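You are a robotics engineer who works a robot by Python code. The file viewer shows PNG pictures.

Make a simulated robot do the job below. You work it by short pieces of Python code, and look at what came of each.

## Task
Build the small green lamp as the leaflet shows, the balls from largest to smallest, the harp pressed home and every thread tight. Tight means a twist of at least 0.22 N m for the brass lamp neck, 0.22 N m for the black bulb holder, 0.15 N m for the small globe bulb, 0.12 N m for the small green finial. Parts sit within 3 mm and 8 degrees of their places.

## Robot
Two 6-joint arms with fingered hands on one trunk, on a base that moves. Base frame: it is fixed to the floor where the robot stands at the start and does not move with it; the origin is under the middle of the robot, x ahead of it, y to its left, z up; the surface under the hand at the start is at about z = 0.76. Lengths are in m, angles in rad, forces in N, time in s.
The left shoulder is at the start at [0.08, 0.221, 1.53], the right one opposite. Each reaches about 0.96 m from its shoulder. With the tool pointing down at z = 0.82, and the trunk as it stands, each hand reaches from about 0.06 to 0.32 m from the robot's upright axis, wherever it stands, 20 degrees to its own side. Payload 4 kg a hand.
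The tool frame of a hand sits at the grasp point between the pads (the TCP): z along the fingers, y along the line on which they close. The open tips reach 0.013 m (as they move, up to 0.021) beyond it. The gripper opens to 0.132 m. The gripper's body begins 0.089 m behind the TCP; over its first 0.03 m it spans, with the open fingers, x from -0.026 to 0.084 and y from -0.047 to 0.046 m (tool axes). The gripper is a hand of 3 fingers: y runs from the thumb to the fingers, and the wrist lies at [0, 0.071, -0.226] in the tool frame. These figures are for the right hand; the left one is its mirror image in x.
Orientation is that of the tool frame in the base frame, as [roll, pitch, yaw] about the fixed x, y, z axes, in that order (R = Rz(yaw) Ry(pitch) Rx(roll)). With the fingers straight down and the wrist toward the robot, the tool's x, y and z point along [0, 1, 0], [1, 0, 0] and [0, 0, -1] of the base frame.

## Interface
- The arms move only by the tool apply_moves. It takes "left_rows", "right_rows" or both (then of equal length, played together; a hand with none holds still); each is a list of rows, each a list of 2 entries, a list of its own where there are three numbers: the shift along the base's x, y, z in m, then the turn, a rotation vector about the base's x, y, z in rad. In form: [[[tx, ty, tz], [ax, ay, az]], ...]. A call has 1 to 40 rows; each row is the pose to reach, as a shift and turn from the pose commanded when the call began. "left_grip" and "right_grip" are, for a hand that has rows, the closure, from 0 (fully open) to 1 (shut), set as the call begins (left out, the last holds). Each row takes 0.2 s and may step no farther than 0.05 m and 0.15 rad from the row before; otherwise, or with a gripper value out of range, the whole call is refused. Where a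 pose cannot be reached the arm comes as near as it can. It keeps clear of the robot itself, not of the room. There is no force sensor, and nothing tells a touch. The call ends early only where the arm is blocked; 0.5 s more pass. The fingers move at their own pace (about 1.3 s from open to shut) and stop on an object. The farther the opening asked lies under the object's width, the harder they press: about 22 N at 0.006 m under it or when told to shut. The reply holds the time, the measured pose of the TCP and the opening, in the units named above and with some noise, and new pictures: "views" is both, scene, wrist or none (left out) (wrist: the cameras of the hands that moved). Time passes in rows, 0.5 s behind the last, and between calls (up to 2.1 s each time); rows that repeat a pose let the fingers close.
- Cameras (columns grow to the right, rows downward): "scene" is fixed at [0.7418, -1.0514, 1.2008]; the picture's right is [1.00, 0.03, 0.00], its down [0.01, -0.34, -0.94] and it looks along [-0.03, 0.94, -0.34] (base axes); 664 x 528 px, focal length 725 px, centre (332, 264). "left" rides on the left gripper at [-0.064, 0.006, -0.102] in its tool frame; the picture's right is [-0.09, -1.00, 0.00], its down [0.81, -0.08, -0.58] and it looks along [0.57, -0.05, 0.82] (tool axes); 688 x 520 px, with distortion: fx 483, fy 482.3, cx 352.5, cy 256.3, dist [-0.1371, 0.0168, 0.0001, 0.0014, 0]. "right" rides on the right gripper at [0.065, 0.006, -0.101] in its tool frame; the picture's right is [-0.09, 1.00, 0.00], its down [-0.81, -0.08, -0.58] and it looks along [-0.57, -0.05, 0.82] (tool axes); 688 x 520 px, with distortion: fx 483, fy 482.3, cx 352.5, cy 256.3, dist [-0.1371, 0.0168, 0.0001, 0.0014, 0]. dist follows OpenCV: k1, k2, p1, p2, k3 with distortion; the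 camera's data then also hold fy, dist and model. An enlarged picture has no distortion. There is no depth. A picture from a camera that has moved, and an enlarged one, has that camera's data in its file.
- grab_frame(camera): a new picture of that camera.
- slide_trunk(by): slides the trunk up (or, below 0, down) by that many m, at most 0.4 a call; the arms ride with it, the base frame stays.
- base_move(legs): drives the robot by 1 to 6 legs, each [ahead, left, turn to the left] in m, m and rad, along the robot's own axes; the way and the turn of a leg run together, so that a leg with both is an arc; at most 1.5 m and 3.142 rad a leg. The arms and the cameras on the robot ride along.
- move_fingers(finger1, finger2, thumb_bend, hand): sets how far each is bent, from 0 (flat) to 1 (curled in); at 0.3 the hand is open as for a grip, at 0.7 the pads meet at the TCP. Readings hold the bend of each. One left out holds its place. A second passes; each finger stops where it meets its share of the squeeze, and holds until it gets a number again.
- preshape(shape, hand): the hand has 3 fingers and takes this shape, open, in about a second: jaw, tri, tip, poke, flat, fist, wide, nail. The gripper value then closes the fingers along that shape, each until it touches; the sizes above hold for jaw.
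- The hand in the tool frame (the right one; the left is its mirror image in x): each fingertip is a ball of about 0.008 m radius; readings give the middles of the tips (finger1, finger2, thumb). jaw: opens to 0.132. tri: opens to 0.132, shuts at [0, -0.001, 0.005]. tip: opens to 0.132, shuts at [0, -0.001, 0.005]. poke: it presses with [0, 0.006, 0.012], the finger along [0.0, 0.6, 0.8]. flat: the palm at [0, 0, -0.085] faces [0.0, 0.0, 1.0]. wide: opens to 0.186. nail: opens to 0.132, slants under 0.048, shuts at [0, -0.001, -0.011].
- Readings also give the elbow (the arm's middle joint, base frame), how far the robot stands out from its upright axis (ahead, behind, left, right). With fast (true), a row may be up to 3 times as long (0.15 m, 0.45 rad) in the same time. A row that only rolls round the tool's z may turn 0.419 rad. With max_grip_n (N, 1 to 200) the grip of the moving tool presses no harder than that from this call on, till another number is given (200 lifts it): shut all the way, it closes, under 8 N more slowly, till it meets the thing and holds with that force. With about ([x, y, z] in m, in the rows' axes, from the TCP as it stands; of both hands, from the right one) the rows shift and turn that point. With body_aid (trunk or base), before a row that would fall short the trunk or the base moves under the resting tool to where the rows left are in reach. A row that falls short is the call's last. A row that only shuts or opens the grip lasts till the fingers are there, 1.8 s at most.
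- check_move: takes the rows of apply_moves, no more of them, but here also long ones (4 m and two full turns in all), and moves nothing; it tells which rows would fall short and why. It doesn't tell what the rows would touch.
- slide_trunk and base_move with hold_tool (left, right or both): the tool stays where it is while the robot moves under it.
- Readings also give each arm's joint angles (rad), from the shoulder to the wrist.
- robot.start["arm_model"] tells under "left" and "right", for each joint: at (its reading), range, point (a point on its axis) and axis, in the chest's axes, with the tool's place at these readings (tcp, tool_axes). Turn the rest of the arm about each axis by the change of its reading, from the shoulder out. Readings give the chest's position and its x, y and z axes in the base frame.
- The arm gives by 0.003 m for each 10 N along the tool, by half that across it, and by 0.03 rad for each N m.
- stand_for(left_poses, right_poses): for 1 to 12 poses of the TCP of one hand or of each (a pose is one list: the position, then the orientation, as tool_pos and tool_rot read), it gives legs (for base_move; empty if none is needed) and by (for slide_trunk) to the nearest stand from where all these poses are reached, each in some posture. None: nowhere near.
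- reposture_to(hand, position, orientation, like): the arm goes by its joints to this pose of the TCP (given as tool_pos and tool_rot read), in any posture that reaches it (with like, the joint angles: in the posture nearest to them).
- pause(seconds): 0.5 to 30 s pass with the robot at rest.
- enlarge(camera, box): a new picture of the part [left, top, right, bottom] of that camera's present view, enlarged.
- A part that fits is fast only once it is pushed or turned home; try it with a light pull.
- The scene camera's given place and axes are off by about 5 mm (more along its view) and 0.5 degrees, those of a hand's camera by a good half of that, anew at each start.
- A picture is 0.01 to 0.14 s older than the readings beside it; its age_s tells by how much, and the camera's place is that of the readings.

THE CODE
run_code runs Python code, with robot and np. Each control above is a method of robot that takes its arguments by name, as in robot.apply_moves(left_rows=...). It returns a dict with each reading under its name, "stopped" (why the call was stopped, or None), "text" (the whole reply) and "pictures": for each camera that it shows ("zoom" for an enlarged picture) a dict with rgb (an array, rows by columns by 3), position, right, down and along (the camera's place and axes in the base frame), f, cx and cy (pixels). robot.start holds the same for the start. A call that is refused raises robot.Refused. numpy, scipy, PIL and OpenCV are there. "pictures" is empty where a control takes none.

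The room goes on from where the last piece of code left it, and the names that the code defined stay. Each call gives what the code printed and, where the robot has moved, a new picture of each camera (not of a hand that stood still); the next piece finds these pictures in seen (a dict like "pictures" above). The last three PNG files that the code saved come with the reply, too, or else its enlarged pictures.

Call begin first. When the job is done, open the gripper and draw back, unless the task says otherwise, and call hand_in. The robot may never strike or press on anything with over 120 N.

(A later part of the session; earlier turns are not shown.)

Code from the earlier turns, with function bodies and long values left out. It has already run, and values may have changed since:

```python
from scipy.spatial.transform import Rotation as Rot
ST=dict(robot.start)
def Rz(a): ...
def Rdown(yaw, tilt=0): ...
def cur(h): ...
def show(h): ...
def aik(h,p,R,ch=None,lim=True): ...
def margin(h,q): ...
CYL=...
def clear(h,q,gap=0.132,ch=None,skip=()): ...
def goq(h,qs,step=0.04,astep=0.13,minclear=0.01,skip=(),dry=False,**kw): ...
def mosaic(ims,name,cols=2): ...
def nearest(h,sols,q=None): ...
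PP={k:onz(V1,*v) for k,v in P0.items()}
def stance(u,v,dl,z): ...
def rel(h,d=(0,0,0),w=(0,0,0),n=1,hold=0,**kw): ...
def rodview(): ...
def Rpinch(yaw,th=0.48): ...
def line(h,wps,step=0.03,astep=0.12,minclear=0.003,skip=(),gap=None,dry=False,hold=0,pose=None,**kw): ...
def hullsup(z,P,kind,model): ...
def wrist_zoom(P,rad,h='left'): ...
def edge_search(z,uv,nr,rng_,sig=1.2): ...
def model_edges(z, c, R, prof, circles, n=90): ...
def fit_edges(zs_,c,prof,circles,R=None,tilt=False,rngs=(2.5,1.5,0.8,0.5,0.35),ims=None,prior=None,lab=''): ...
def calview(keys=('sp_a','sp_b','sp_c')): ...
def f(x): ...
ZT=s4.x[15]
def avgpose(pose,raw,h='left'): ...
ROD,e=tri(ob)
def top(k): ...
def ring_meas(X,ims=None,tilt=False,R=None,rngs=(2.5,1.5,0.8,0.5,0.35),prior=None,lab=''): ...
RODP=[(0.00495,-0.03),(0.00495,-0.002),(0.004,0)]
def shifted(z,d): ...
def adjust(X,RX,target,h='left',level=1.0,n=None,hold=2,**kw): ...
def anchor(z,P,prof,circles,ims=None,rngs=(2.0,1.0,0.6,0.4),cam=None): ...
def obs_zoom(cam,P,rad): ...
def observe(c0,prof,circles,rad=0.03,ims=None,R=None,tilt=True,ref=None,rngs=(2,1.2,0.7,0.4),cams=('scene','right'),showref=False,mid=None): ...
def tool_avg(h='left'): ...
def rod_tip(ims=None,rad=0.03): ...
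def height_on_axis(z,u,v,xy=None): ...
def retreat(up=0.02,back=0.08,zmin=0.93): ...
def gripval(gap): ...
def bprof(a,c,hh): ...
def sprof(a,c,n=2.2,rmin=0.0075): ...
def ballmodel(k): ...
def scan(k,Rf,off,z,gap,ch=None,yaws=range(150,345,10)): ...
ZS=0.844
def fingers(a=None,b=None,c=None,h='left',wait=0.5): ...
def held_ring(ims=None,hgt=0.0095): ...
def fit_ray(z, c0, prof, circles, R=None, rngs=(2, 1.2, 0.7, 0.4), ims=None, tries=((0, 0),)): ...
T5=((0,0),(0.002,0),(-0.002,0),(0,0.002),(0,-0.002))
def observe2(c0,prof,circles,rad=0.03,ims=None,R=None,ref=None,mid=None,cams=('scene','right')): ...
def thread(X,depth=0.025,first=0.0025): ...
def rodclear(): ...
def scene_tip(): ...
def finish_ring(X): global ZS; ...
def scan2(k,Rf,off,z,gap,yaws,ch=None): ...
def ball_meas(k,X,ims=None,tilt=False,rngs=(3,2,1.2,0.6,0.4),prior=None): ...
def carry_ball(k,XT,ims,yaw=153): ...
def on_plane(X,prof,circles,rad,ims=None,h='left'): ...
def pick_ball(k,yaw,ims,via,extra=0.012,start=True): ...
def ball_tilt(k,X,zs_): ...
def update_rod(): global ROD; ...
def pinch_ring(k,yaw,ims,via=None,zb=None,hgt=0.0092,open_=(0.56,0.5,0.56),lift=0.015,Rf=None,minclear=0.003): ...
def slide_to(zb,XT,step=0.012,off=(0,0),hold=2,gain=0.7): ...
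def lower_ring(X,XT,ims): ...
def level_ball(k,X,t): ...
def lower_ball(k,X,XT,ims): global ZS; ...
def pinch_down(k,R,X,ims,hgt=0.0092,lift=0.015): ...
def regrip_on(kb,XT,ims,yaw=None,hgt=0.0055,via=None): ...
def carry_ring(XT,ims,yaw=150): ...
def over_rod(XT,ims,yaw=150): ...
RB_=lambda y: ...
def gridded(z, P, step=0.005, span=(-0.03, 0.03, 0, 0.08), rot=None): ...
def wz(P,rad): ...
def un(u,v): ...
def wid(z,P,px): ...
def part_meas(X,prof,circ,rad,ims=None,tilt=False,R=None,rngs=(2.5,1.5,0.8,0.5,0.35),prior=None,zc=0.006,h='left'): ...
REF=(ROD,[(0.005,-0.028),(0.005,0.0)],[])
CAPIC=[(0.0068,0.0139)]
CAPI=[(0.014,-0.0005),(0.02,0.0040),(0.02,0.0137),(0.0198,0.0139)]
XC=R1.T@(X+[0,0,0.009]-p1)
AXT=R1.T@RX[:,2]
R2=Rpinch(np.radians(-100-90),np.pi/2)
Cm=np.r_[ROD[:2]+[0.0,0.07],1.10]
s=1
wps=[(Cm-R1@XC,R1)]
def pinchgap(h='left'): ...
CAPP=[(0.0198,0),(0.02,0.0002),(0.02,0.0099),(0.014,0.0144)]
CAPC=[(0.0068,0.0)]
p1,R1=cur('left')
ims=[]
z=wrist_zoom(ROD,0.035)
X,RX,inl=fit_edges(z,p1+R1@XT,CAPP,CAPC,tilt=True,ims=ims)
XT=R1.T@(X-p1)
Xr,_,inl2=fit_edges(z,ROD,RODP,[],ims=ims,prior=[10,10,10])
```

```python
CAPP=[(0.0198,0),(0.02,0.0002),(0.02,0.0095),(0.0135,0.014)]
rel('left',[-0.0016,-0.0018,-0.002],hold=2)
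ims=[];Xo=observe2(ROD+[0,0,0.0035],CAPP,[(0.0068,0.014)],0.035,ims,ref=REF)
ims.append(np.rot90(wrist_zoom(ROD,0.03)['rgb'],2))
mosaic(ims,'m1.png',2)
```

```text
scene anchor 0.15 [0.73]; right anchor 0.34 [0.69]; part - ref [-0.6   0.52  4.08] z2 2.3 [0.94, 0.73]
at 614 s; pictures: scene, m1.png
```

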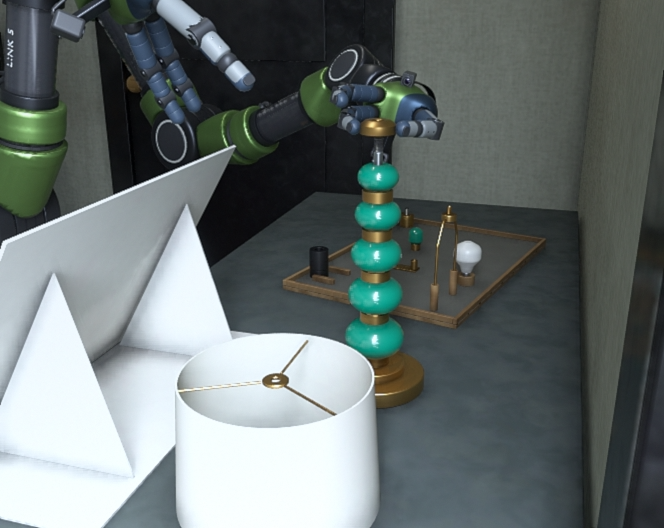

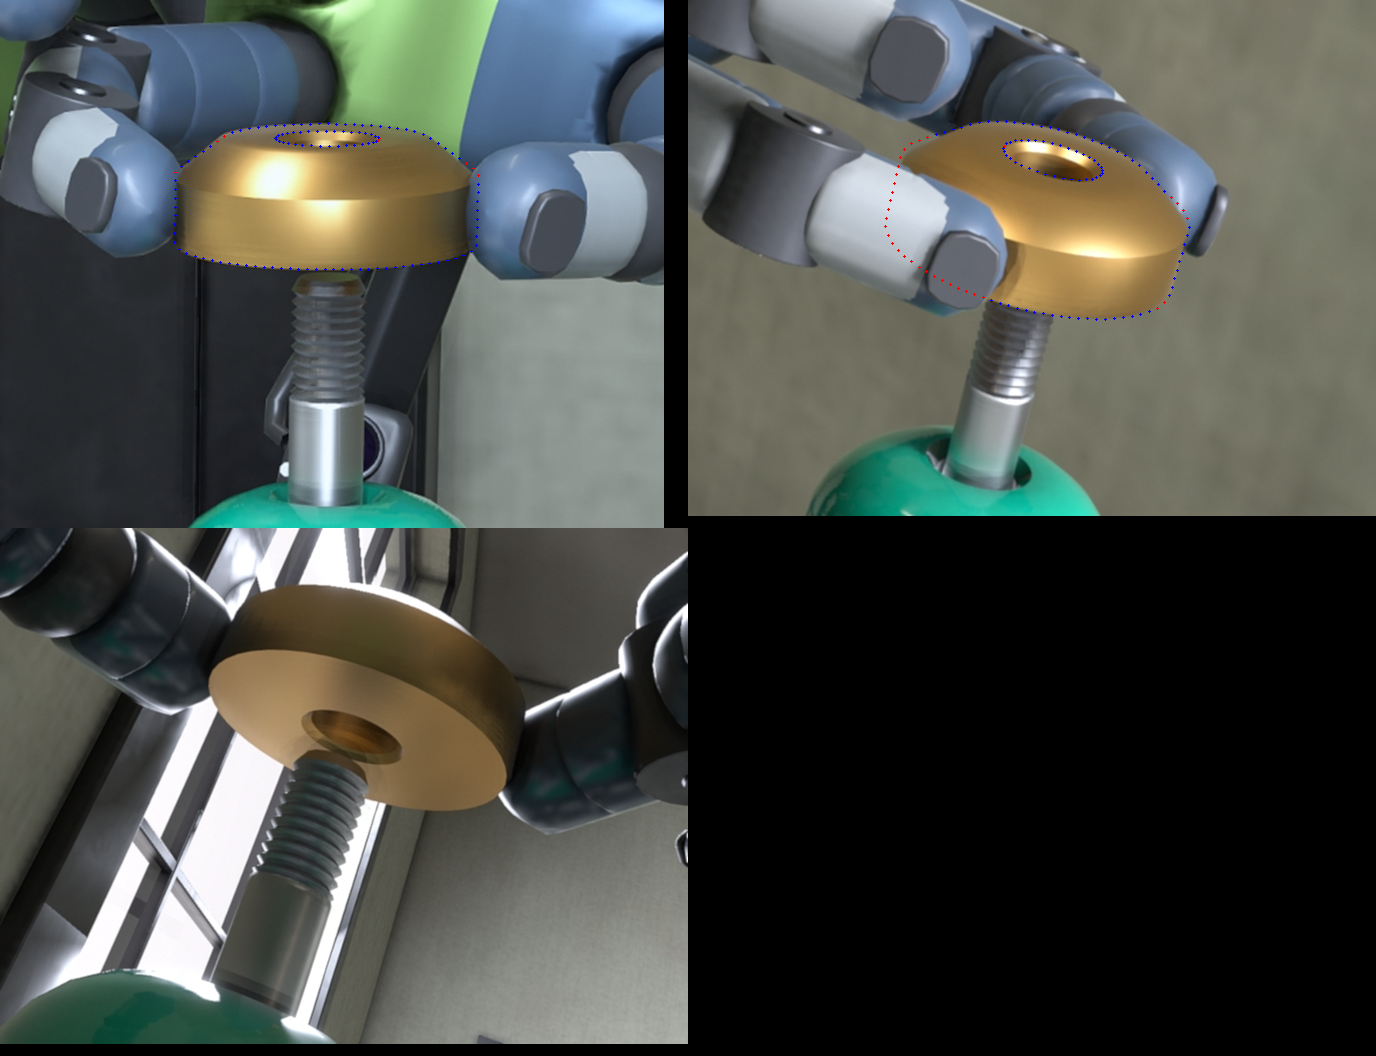

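```python
X=thread(Xo,depth=0.02,first=0.002)
ims=[obs_zoom('scene',ROD-[0,0,0.012],0.035)['rgb']]
p1,R1=cur('left');X2,RX=part_meas(p1+R1@XT,CAPP,[],0.035,ims,tilt=True);print((R1.T@(X2-p1)-XT)*1000,(X-ROD)*1000)
mosaic(ims,'m1.png',2)
```

```text
None
part [ 0.7634 -0.2583  1.0427] [-0.002   0.0112  0.9999] [0.81]
[-0.2023 -0.0731 -0.1376] [  0.       0.     -15.9173]
at 616 s; pictures: scene, left, m1.png
```

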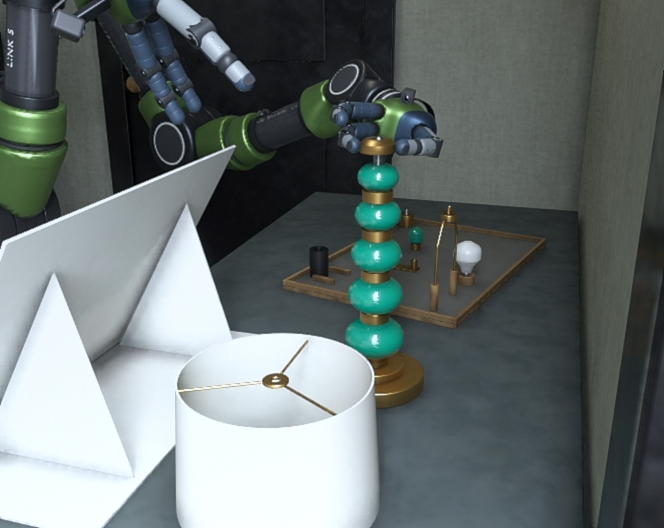

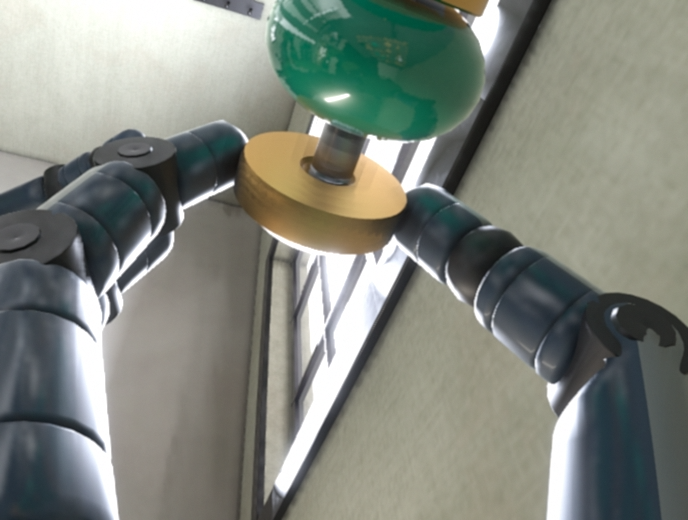

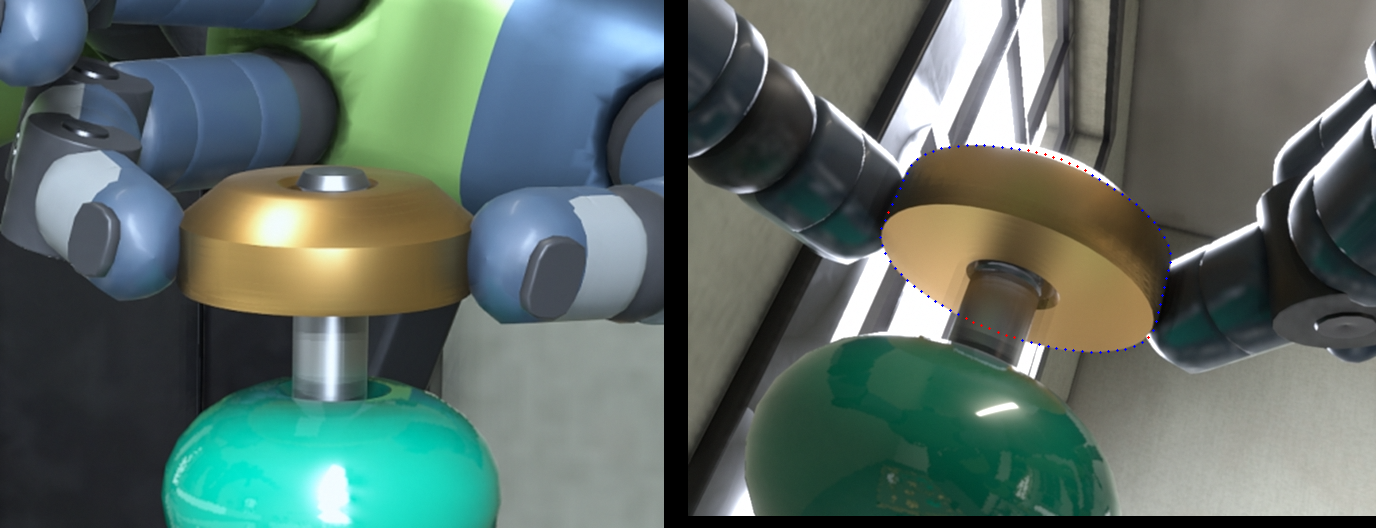

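```python
rel('left',[0.0005,0,-0.0125],n=4,hold=1)
fingers(0.42,0.40,0.45)
p1,R1=cur('left')
line('left',[(p1-R1[:,2]*0.08,R1)],step=0.015,skip=('rod','stack'),hold=1)
ZC=ZS+0.014
ims=[];z=obs_zoom('scene',ROD-[0,0,0.015],0.035)
x,g=fit_ray(z,np.r_[ROD[:2],ZS],CAPP,[(0.0068,0.014)],ims=ims,tries=T5);print((x-np.r_[ROD[:2],ZS])*1000,g)
ims.append(obs_zoom('scene',ROD-[0,0,0.14],0.17)['rgb'])
mosaic(ims,'m1.png',2)
```

```text
tips [[-11.6, 53.9, 4.3], [12.1, 57.1, 4.9], [0.1, -49.7, 5.2]] [0.42, 0.4, 0.44]
line 6 clear (0.089, 'harp') margin 0.77 arms 0.152
[-0.1485 -0.0744 -0.1975] 0.84
at 620 s; pictures: scene, left, m1.png
```

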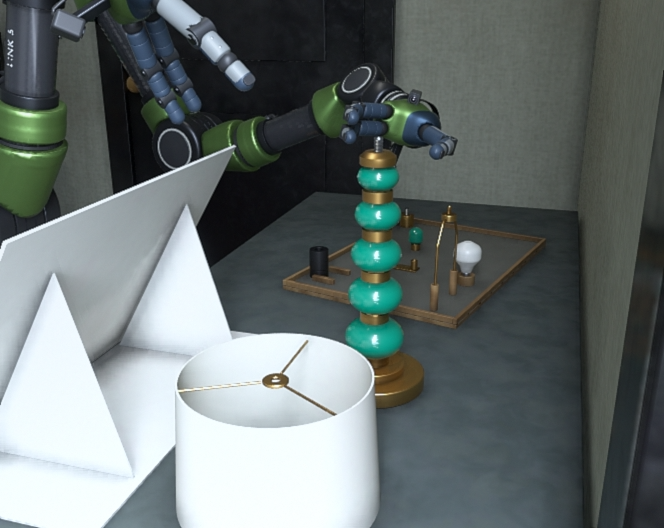

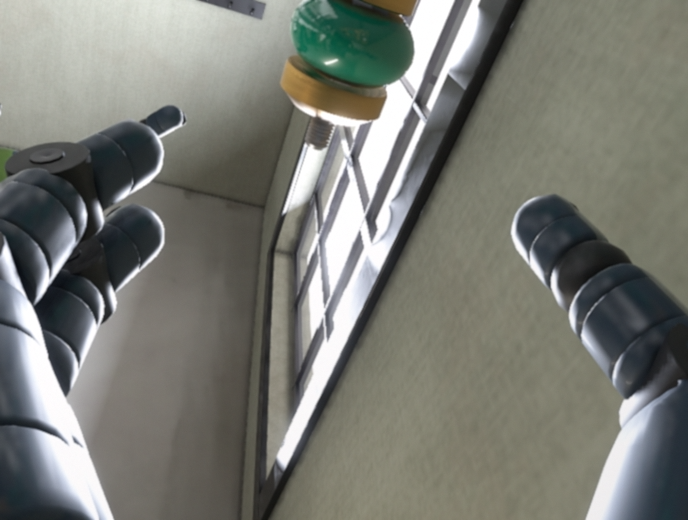

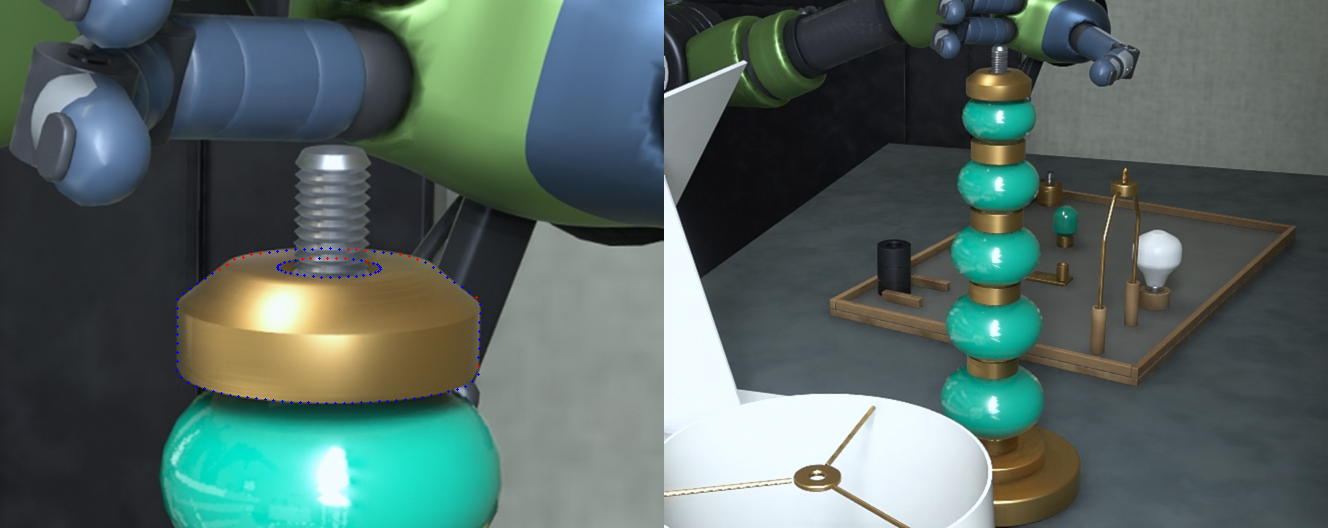

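```python
CYL['stack'][3]=ZC
```

```text
at 620 s; pictures: none, as the robot has not moved
```

```python
def ranges(h,p,ch,fn=lambda y:Rdown(y),mm=0.04,skip=('rod','stack'),gap=0.05,mc=0.01,st=5):
    # continuous runs of yaw
    runs=[];act=[]
    for y in range(0,720,st):
        s=[q for q in aik(h,p,fn(np.radians(y)),ch) if margin(h,q)>mm and q[3]>0.25 and abs(q[5])>0.2 and clear(h,q,gap,ch,skip)[0]>mc]
        new=[]
        for q in s:
            m=[a for a in act if np.abs(a[2]-q).max()<0.45]
            new.append((m[0][0] if m else y,y,q,m[0][3] if m else q))
        for a in act:
            if not any(n[0]==a[0] and np.allclose(n[3],a[3]) for n in new): runs.append(a)
        act=new
    return [(a[0],a[1],'-' if a[2][5]<0 else '+') for a in runs if 0<a[0]<=360 and a[1]-a[0]>=30]
for (u,v) in((0.107,0.12),(0.107,0.0),(0.107,-0.15),(0.107,-0.3),(0.107,0.25)):
  for zc in(1.29,1.40,1.50,1.585):
    ch=stance(u,v,0,zc)
    print(u,v,zc,'L',ranges('left',np.r_[ROD[:2],1.065],ch),'R',ranges('right',np.r_[ROD[:2],1.065],ch))
```

```text
0.107 0.12 1.29 L [(55, 105, '+'), (55, 120, '-'), (145, 210, '-'), (160, 210, '+')] R [(100, 140, '+'), (100, 155, '-'), (185, 240, '-'), (200, 240, '+')]
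0.107 0.12 1.4 L [(60, 105, '+'), (60, 120, '-'), (145, 205, '-'), (160, 205, '+')] R [(85, 140, '+'), (85, 155, '-'), (185, 255, '-'), (200, 255, '+')]
0.107 0.12 1.5 L [(80, 110, '+'), (80, 125, '-'), (145, 185, '-')] R [(60, 140, '+'), (60, 160, '-'), (180, 280, '-'), (195, 280, '+')]
0.107 0.12 1.585 L [] R [(60, 145, '+'), (60, 160, '-'), (180, 280, '-'), (195, 280, '+')]
0.107 0.0 1.29 L [(55, 115, '+'), (55, 125, '-'), (155, 225, '-'), (170, 225, '+')] R [(105, 150, '+'), (105, 165, '-'), (195, 255, '-'), (210, 255, '+')]
0.107 0.0 1.4 L [(25, 115, '+'), (25, 130, '-'), (155, 260, '-'), (170, 260, '+')] R [(85, 150, '+'), (85, 165, '-'), (195, 275, '-'), (210, 275, '+')]
0.107 0.0 1.5 L [(45, 115, '+'), (45, 130, '-'), (155, 235, '-'), (170, 235, '+')] R [(65, 155, '+'), (65, 170, '-'), (190, 300, '-'), (210, 300, '+')]
0.107 0.0 1.585 L [(70, 120, '+'), (70, 130, '-'), (150, 210, '-'), (165, 210, '+')] R [(90, 155, '+'), (90, 170, '-'), (190, 270, '-'), (205, 270, '+')]
0.107 -0.15 1.29 L [(85, 125, '+'), (85, 140, '-'), (170, 225, '-'), (180, 225, '+')] R [(95, 165, '+'), (95, 180, '-'), (205, 285, '-'), (220, 285, '+')]
0.107 -0.15 1.4 L [(65, 125, '+'), (65, 140, '-'), (170, 245, '-'), (185, 245, '+')] R [(105, 165, '+'), (105, 180, '-'), (205, 280, '-'), (220, 280, '+')]
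0.107 -0.15 1.5 L [(40, 125, '+'), (40, 140, '-'), (165, 270, '-'), (180, 270, '+')] R [(125, 165, '+'), (125, 180, '-'), (205, 260, '-'), (220, 260, '+')]
0.107 -0.15 1.585 L [(50, 130, '+'), (50, 145, '-'), (165, 260, '-'), (180, 260, '+')] R [(150, 185, '-'), (200, 230, '-')]
0.107 -0.3 1.29 L [(100, 140, '+'), (100, 150, '-'), (185, 235, '-'), (195, 235, '+')] R []
0.107 -0.3 1.4 L [(80, 140, '+'), (80, 155, '-'), (180, 255, '-'), (195, 255, '+')] R []
0.107 -0.3 1.5 L [(60, 140, '+'), (60, 155, '-'), (180, 275, '-'), (195, 275, '+')] R []
0.107 -0.3 1.585 L [(55, 140, '+'), (55, 155, '-'), (180, 280, '-'), (195, 280, '+')] R []
0.107 0.25 1.29 L [] R [(90, 130, '+'), (90, 140, '-'), (175, 225, '-'), (185, 225, '+')]
0.107 0.25 1.4 L [] R [(70, 130, '+'), (70, 145, '-'), (170, 245, '-'), (185, 245, '+')]
0.107 0.25 1.5 L [] R [(45, 130, '+'), (45, 145, '-'), (170, 270, '-'), (185, 270, '+')]
0.107 0.25 1.585 L [] R [(50, 135, '+'), (50, 145, '-'), (170, 265, '-'), (185, 265, '+')]
at 620 s; pictures: none, as the robot has not moved
```

```python
for zc in(1.29,1.40):
  for v in (0.12,):
    ch=stance(0.107,v,0,zc)
    print(zc,v)
    for y in range(60,340,15):
        R=Rdown(np.radians(y));p=np.r_[PP['neck'][:2],0.7855]-R@np.array([0,0.002,0.005])
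        o=[(q.round(2).tolist(),clear('left',q,0.038,ch,skip=('neck','neck2','table')),round(margin('left',q),2)) for q in aik('left',p,R,ch) if q[5]<0]
        if o: print(y,o)
```

```text
1.29 0.12
75 [([0.57, 0.73, 0.0, 0.89, 0.63, -1.96, 1.16], (-0.0, 'rim'), np.float64(0.05))]
90 [([0.58, 0.66, 0.0, 1.01, 0.69, -1.84, 1.4], (-0.0, 'rim'), np.float64(0.16))]
105 [([0.59, 0.6, 0.0, 1.11, 0.7, -1.71, 1.63], (0.0, 'rim'), np.float64(0.29))]
120 [([0.59, 0.54, 0.0, 1.21, 0.68, -1.58, 1.86], (0.0, 'rim'), np.float64(0.43))]
135 [([0.58, 0.49, 0.0, 1.3, 0.61, -1.44, 2.09], (-0.0, 'rim'), np.float64(0.56))]
150 [([0.56, 0.45, 0.0, 1.36, 0.49, -1.32, 2.34], (-0.0, 'rim'), np.float64(0.66))]
165 [([0.53, 0.42, 0.0, 1.41, 0.34, -1.22, 2.61], (0.0, 'rim'), np.float64(0.39))]
180 [([0.5, 0.4, 0.0, 1.44, 0.15, -1.16, 2.91], (0.001, 'rim'), np.float64(0.09))]
210 [([0.43, 0.41, 0.0, 1.43, -0.26, -1.19, -2.75], (0.0, 'rim'), np.float64(0.25))]
225 [([0.4, 0.43, 0.0, 1.39, -0.43, -1.27, -2.47], (0.0, 'rim'), np.float64(0.54))]
240 [([0.38, 0.47, 0.0, 1.33, -0.56, -1.38, -2.21], (0.0, 'rim'), np.float64(0.62))]
255 [([0.36, 0.52, 0.0, 1.25, -0.65, -1.51, -1.97], (0.0, 'rim'), np.float64(0.49))]
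270 [([0.36, 0.57, 0.0, 1.16, -0.7, -1.65, -1.74], (0.0, 'rim'), np.float64(0.36))]
285 [([0.36, 0.63, 0.0, 1.06, -0.7, -1.78, -1.51], (0.0, 'rim'), np.float64(0.22))]
300 [([0.37, 0.7, 0.0, 0.95, -0.67, -1.91, -1.28], (0.0, 'rim'), np.float64(0.1))]
1.4 0.12
90 [([0.59, 0.81, 0.0, 0.41, 0.66, -1.49, 1.12], (-0.0, 'rim'), np.float64(0.38))]
105 [([0.59, 0.67, 0.0, 0.66, 0.7, -1.42, 1.39], (0.0, 'rim'), np.float64(0.58))]
120 [([0.59, 0.58, 0.0, 0.82, 0.71, -1.31, 1.63], (0.0, 'rim'), np.float64(0.7))]
135 [([0.58, 0.51, 0.0, 0.94, 0.66, -1.17, 1.88], (-0.0, 'rim'), np.float64(0.83))]
150 [([0.56, 0.46, 0.0, 1.03, 0.56, -1.04, 2.16], (-0.0, 'rim'), np.float64(0.84))]
165 [([0.53, 0.42, 0.0, 1.09, 0.4, -0.92, 2.48], (-0.0, 'rim'), np.float64(0.52))]
180 [([0.5, 0.4, 0.0, 1.12, 0.19, -0.85, 2.85], (0.001, 'rim'), np.float64(0.15))]
210 [([0.43, 0.41, 0.0, 1.11, -0.31, -0.88, -2.65], (0.0, 'rim'), np.float64(0.35))]
225 [([0.4, 0.44, 0.0, 1.06, -0.5, -0.98, -2.31], (0.0, 'rim'), np.float64(0.7))]
240 [([0.38, 0.48, 0.0, 0.98, -0.63, -1.11, -2.01], (0.0, 'rim'), np.float64(0.9))]
255 [([0.36, 0.55, 0.0, 0.88, -0.69, -1.24, -1.75], (0.0, 'rim'), np.float64(0.76))]
270 [([0.36, 0.63, 0.0, 0.75, -0.71, -1.37, -1.5], (0.0, 'rim'), np.float64(0.63))]
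285 [([0.36, 0.73, 0.0, 0.55, -0.69, -1.47, -1.25], (0.0, 'rim'), np.float64(0.52))]
at 620 s; pictures: none, as the robot has not moved
```

```python
R=Rdown(np.radians(240));p=np.r_[PP['neck'][:2],0.7855]-R@np.array([0,0.002,0.005])
qn=[q for q in aik('left',p+[0,0,0.12],R) if q[5]<0 and q[6]<0][0]
p1,R1=cur('left');qv=nearest('left',aik('left',p1+[0.05,0.12,0.0],R1));print(qv,qn)
goq('left',[qv,qn],grip=gripval(0.05))
line('left',[(p+[0,0,0.045],R)],hold=2,step=0.02)
NECKP=[(0.014,0),(0.014,0.0235)]
X=np.r_[PP['neck'][:2],ZT]
z=wrist_zoom(X+[0,0,0.02],0.03);mosaic([np.rot90(z['rgb'],2)],'m1.png',1)
```

```text
[ 0.0977  0.4943  0.      1.4461  1.0929 -1.0218 -2.3903] [ 0.3812  0.5447  0.      1.5762 -0.5513 -1.6527 -2.3743]
rows 19 clear (0.046, 'harp') margin 0.354
left pos [0.8502 0.3869 0.9045] rot [ 3.137  0.005 -0.517] gap 0.0498 q [ 0.374  0.541  0.     1.571 -0.557 -1.655 -2.36 ] t 624.9
line 4 clear (0.029, 'neck2') margin 0.40 arms 0.312
at 626 s; pictures: scene, left, m1.png
```

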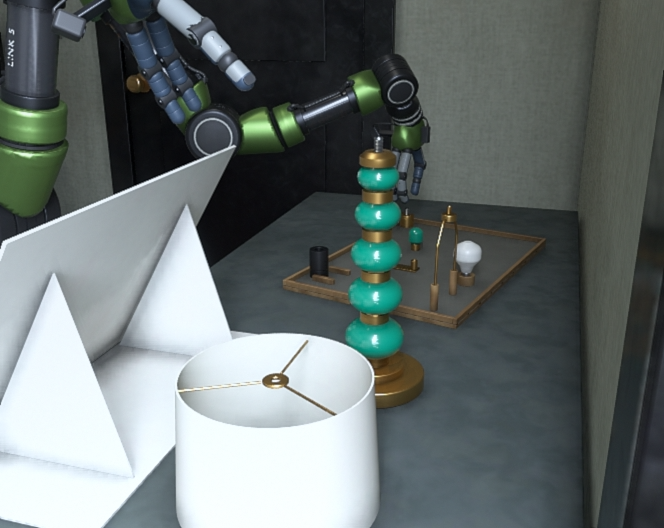

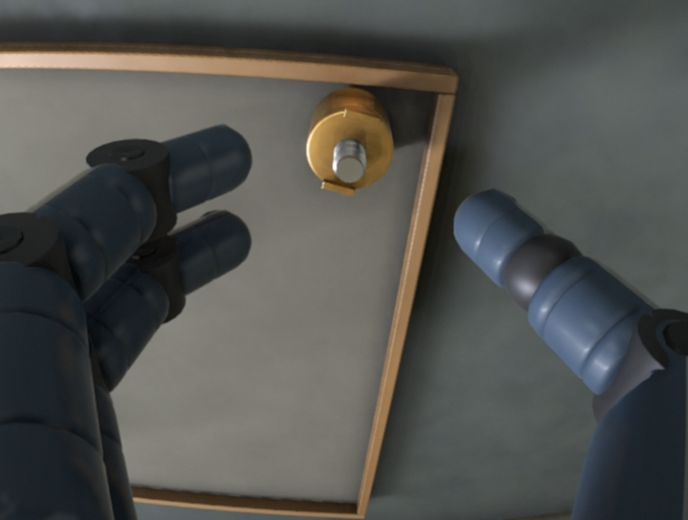

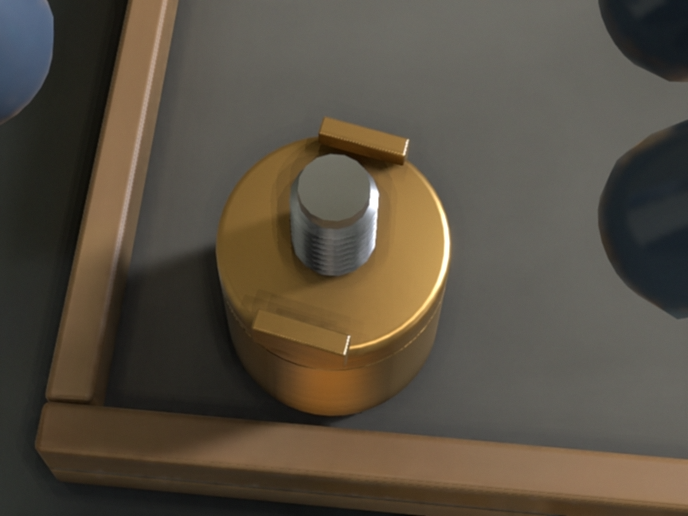

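```python
NECKP=[(0.0135,0),(0.014,0.0005),(0.014,0.0232),(0.0134,0.024)];NECKC=[(0.004,0.0384)]
ims=[]
X,RX,inl=fit_edges(z,np.r_[PP['neck'][:2],ZT],NECKP,NECKC,ims=ims);print(X,inl)
line('left',[(np.r_[X[:2],0.7855+0.018]-R@np.array([0,0.002,0.005]),R)],hold=2,step=0.015,skip=('neck2',))
X,RX=part_meas(X,NECKP,NECKC,0.03,ims,zc=0.02)
mosaic(ims,'m1.png',2)
```

```text
[0.8469 0.3905 0.7668] [0.9]
line 2 clear (0.011, 'neck') margin 0.54 arms 0.312
part [0.8471 0.3916 0.767 ] [-0. -0.  1.] [0.94]
at 627 s; pictures: scene, left, m1.png
```

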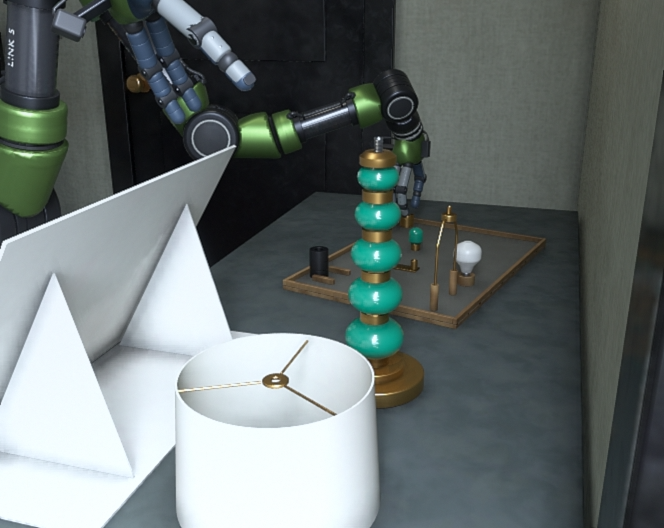

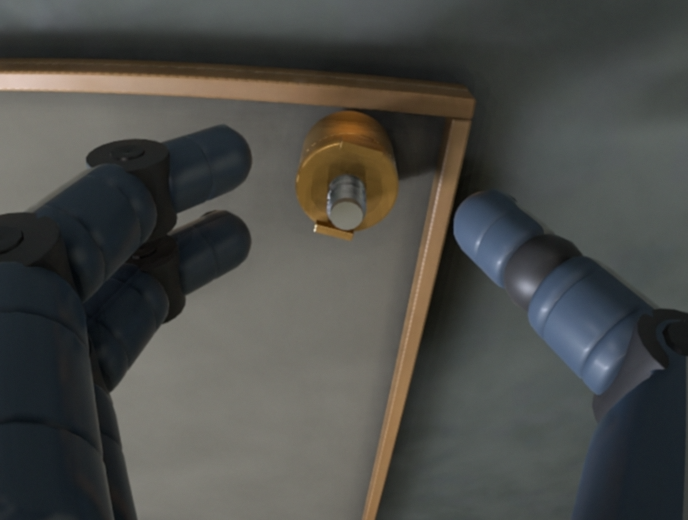

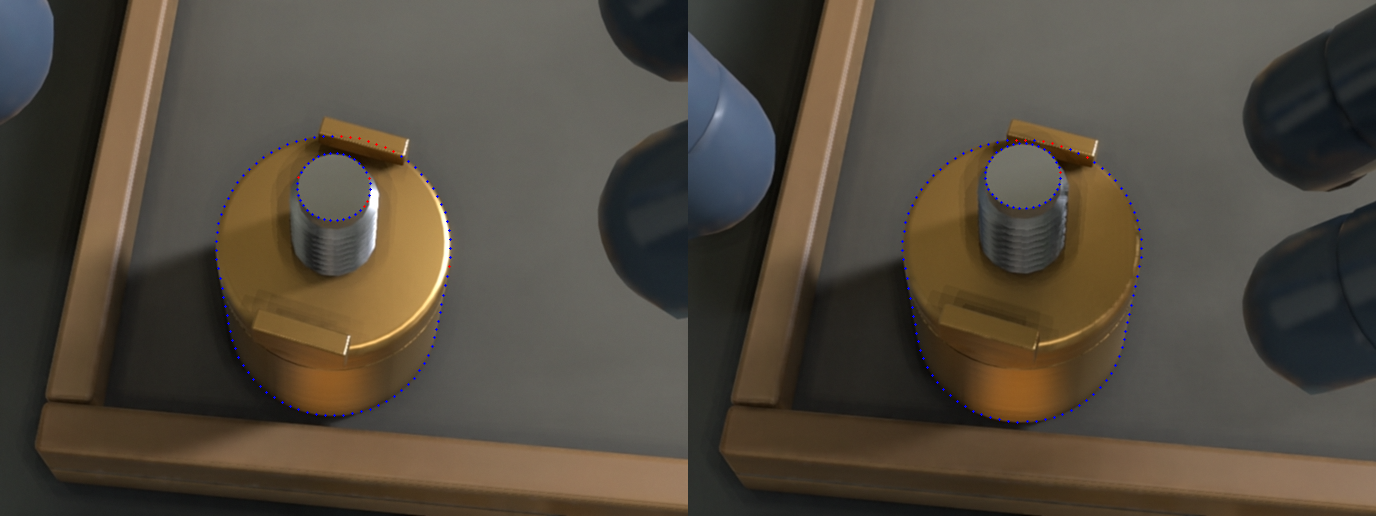

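```python
X=np.array([0.847,0.391,0.767])
p=np.r_[X[:2],0.7872]-R@np.array([0,0.002,0.005])
line('left',[(p,R)],hold=2,step=0.008,skip=('neck','neck2'),minclear=-0.002,grip=gripval(0.04))
ims=[];X,RX=part_meas(X,NECKP,NECKC,0.03,ims,zc=0.02);p1,R1=cur('left');XT=R1.T@(X-p1);print(XT*1000,ST['left_fingertips'])
mosaic(ims,'m1.png',1)
```

```text
line 3 clear (0.002, 'rim') margin 0.59 arms 0.312
part [0.8475 0.392  0.7672] [-0. -0.  1.] [0.93]
[ 1.013   2.4847 26.0169] [[-0.0124, 0.0283, 0.0065], [0.0125, 0.0276, 0.0053], [-0.0002, -0.0289, 0.0046]]
at 628 s; pictures: scene, left, m1.png
```

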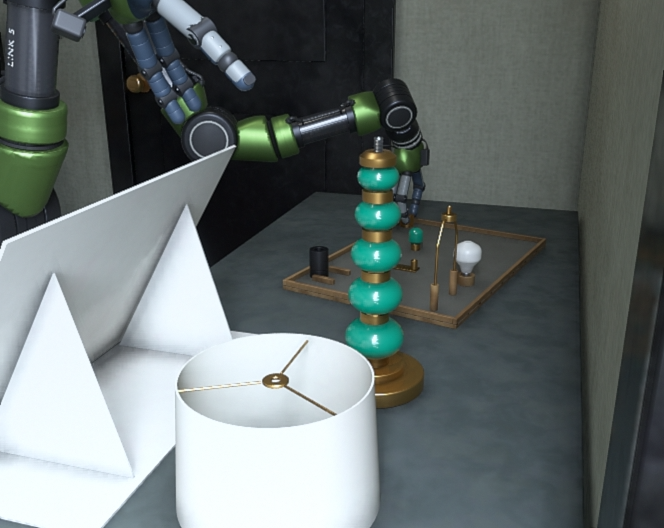

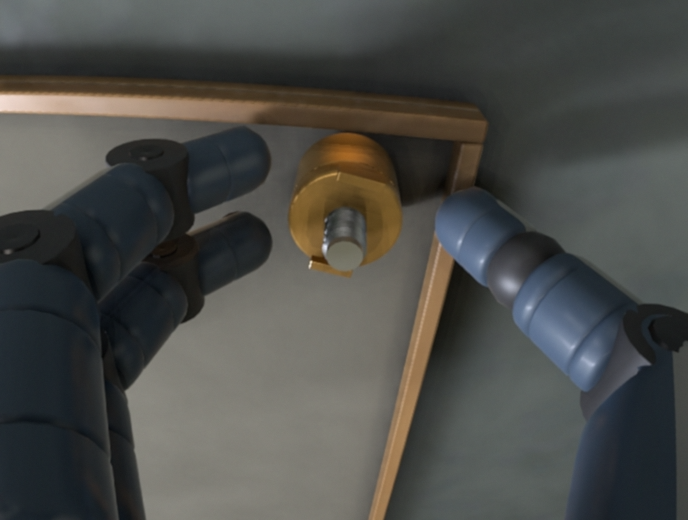

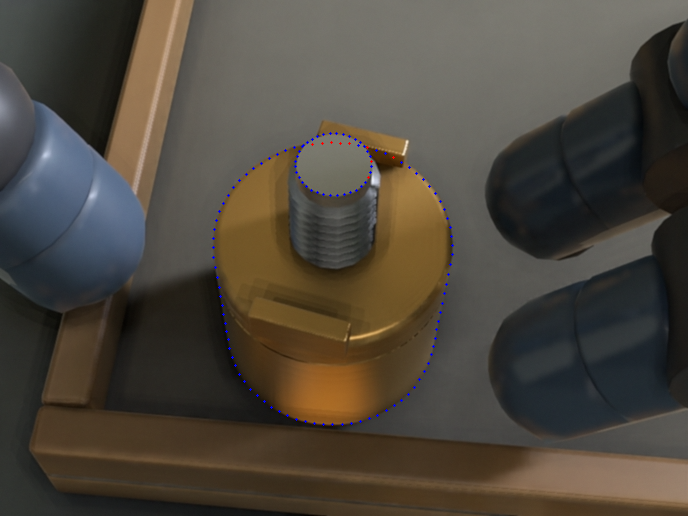

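```python
rel('left',R1@np.array([0.0008,0,0.001]),hold=1)
rel('left',hold=6,grip=1.0,max_grip_n=10)
print(ST['left_finger_gap'],ST['left_fingertips'])
rel('left',[0,0,0.012],n=3,hold=1)
p1,R1=cur('left');ims=[];X,RX=part_meas(p1+R1@XT,NECKP,NECKC,0.03,ims,zc=0.02,tilt=True);XT=R1.T@(X-p1);print(XT*1000,ST['left_finger_gap'])
mosaic(ims,'m1.png',1)
```

```text
0.0204 [[-0.0129, 0.0181, 0.0042], [0.0121, 0.0174, 0.0048], [0.0003, -0.0185, 0.0039]]
part [0.8491 0.3914 0.7798] [-0.1074 -0.0114  0.9941] [0.8]
[ 1.761   1.0476 25.3291] 0.0204
at 632 s; pictures: scene, left, m1.png
```

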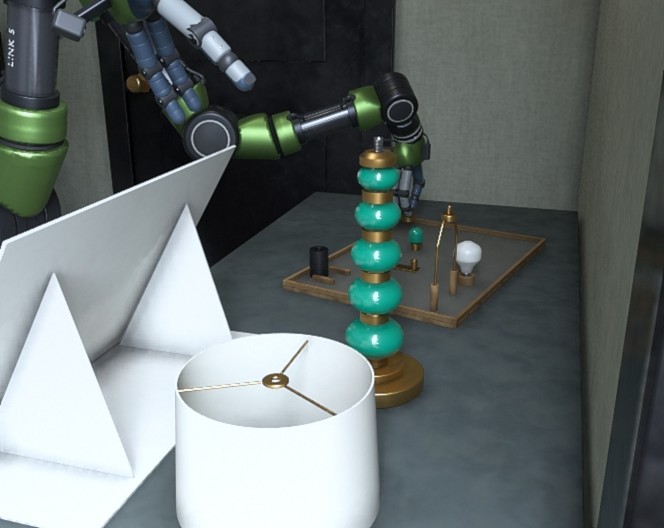

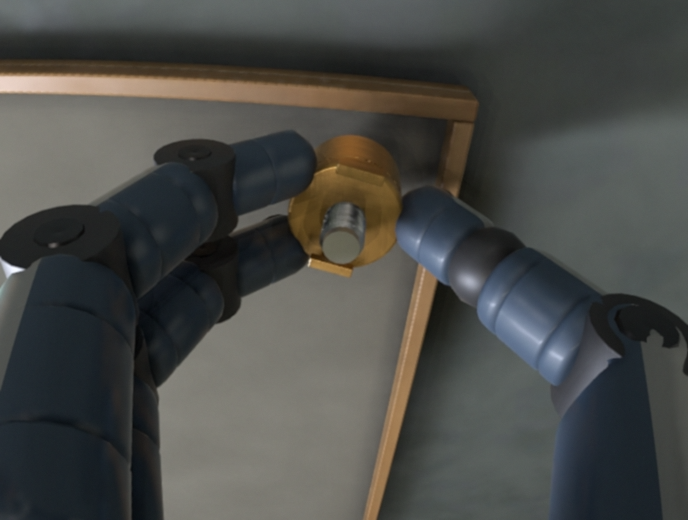

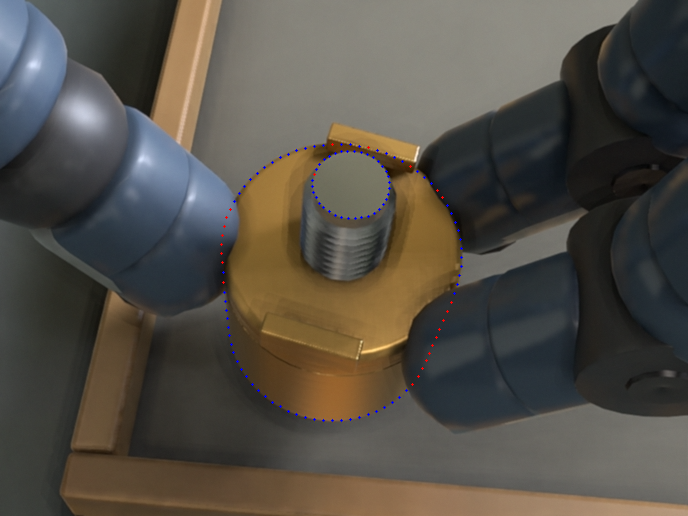

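```python
tgt=np.array([0.868,0.338,ZT])
adjust(X,RX,np.r_[tgt[:2],ZT+0.014],n=8,hold=1)
p1,R1=cur('left');X,RX=part_meas(p1+R1@XT,NECKP,NECKC,0.03,None,zc=0.02,tilt=True,R=None);XT=R1.T@(X-p1)
adjust(X,RX,tgt+[0,0,0.0003],n=4,hold=2)
rel('left',hold=3,grip=gripval(0.046))
ims=[];X,RX=part_meas(tgt,NECKP,NECKC,0.03,ims,zc=0.02,tilt=True)
p=X+[0,0,0.0125]-R@np.array([0,0.002,0.005]);CYL['neck'][:2]=X[:2];CYL['neck2'][:2]=X[:2]
line('left',[(p,R)],hold=2,step=0.005,skip=('neck','neck2'))
X,RX=part_meas(X,NECKP,NECKC,0.03,ims,zc=0.02);p1,R1=cur('left');XT=R1.T@(X-p1);print(XT*1000)
mosaic(ims,'m1.png',2)
```

```text
part [0.8692 0.3379 0.7808] [-0.0102 -0.0004  0.9999] [0.78]
part [0.868  0.3387 0.7667] [0.0014 0.0007 1.    ] [0.94]
line 2 clear (0.012, 'table') margin 0.57 arms 0.312
part [0.8682 0.3392 0.7666] [-0. -0.  1.] [0.9]
[-0.1374  2.3124 17.5675]
at 639 s; pictures: scene, left, m1.png
```

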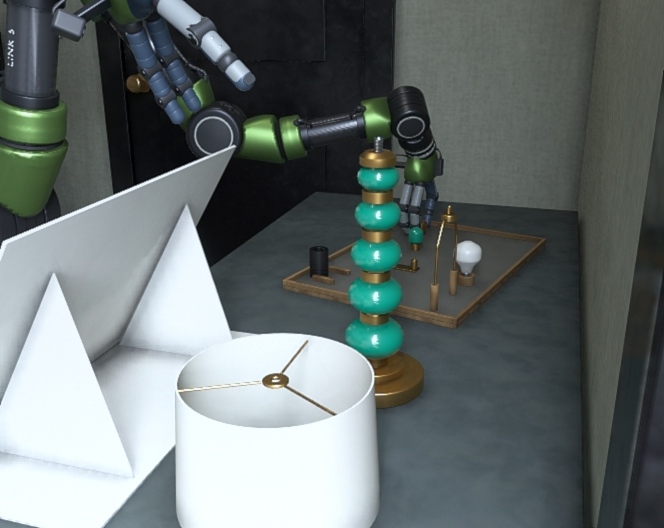

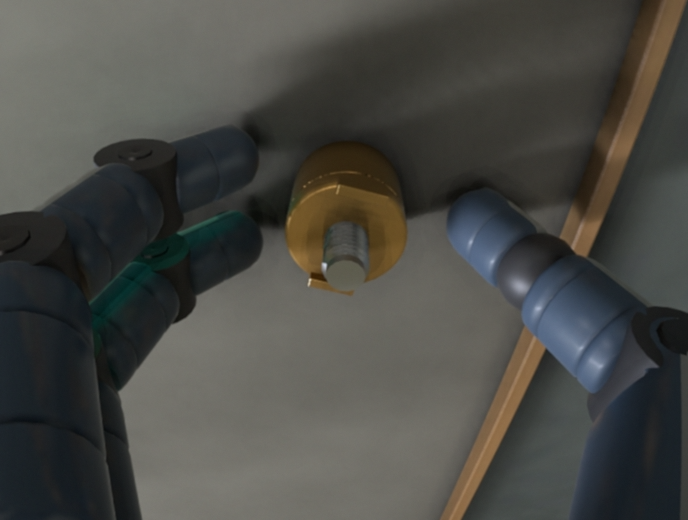

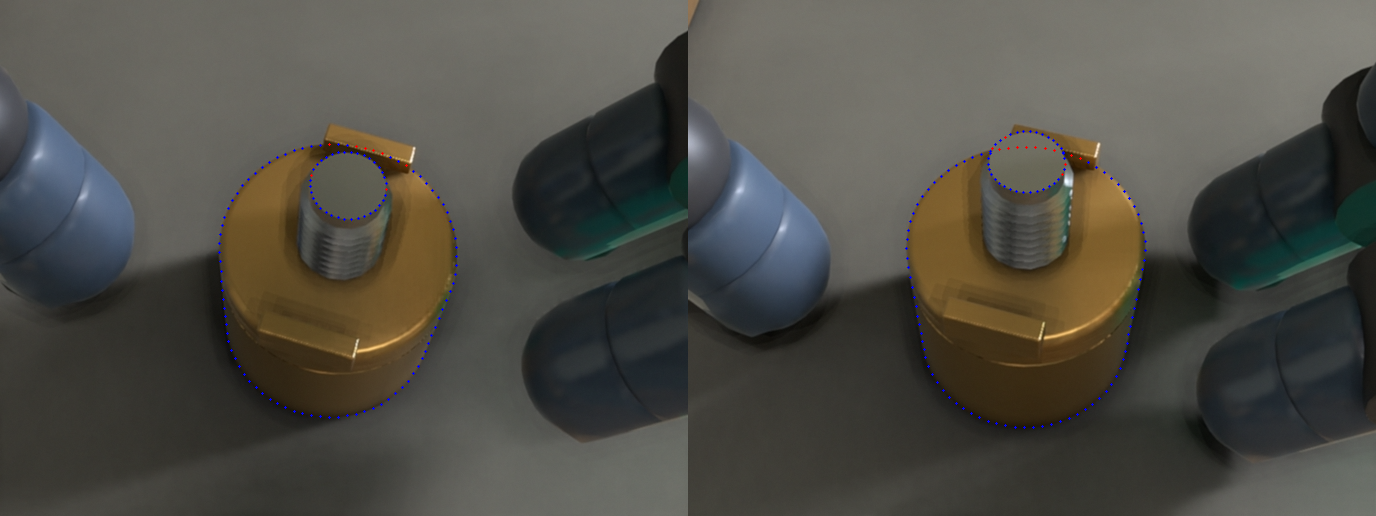

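```python
rel('left',hold=6,grip=1.0,max_grip_n=12)
print(ST['left_finger_gap'],ST['left_fingertips'])
rel('left',[0,0,0.03],n=4,hold=1)
p1,R1=cur('left');ims=[];X,RX=part_meas(p1+R1@XT,NECKP,NECKC,0.03,ims,zc=0.02,tilt=True);XT=R1.T@(X-p1);AXT=R1.T@RX[:,2];print(XT*1000,AXT,ST['left_finger_gap'])
mosaic(ims,'m1.png',1)
for (u,v) in((0.107,0.06),(0.107,0.03),(0.107,0.0),(0.107,-0.04)):
  for zc in(1.36,1.40,1.44):
    ch=stance(u,v,0,zc)
    print(u,v,zc,'L',ranges('left',np.r_[ROD[:2],1.075],ch)[2:3],ranges('left',np.r_[ROD[:2],1.06],ch)[2:3],'R',ranges('right',np.r_[ROD[:2],1.06],ch))
```

```text
0.0201 [[-0.0117, 0.0181, 0.0059], [0.0112, 0.0171, 0.0048], [0.0003, -0.0183, 0.0044]]
part [0.8678 0.339  0.7988] [-0.034  -0.0029  0.9994] [0.87]
[ 0.2293  1.8081 16.4484] [-0.027   0.0191 -0.9995] 0.0201
0.107 0.06 1.36 L [(150, 235, '-')] [(150, 235, '-')] R [(90, 145, '+'), (90, 160, '-'), (190, 260, '-'), (205, 260, '+')]
0.107 0.06 1.4 L [(150, 230, '-')] [(150, 230, '-')] R [(85, 145, '+'), (85, 160, '-'), (190, 265, '-'), (205, 265, '+')]
0.107 0.06 1.44 L [(150, 225, '-')] [(150, 225, '-')] R [(75, 145, '+'), (75, 160, '-'), (190, 275, '-'), (205, 275, '+')]
0.107 0.03 1.36 L [(155, 250, '-')] [(150, 250, '-')] R [(95, 150, '+'), (95, 165, '-'), (190, 265, '-'), (205, 265, '+')]
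0.107 0.03 1.4 L [(150, 245, '-')] [(150, 245, '-')] R [(85, 150, '+'), (85, 165, '-'), (190, 270, '-'), (205, 270, '+')]
0.107 0.03 1.44 L [(150, 240, '-')] [(150, 235, '-')] R [(75, 150, '+'), (75, 165, '-'), (190, 280, '-'), (205, 280, '+')]
0.107 0.0 1.36 L [(155, 235, '-')] [(155, 240, '-')] R [(95, 150, '+'), (95, 165, '-'), (195, 270, '-'), (210, 270, '+')]
0.107 0.0 1.4 L [(155, 250, '-')] [(155, 255, '-')] R [(85, 150, '+'), (85, 165, '-'), (195, 275, '-'), (210, 275, '+')]
0.107 0.0 1.44 L [(155, 255, '-')] [(155, 250, '-')] R [(75, 150, '+'), (75, 170, '-'), (195, 285, '-'), (210, 285, '+')]
0.107 -0.04 1.36 L [(160, 235, '-')] [(160, 235, '-')] R [(90, 155, '+'), (90, 170, '-'), (195, 275, '-'), (210, 275, '+')]
0.107 -0.04 1.4 L [(160, 240, '-')] [(160, 245, '-')] R [(85, 155, '+'), (85, 170, '-'), (195, 285, '-'), (210, 285, '+')]
0.107 -0.04 1.44 L [(155, 250, '-')] [(155, 265, '-')] R [(65, 155, '+'), (65, 170, '-'), (195, 305, '-'), (210, 305, '+')]
at 644 s; pictures: scene, left, m1.png
```

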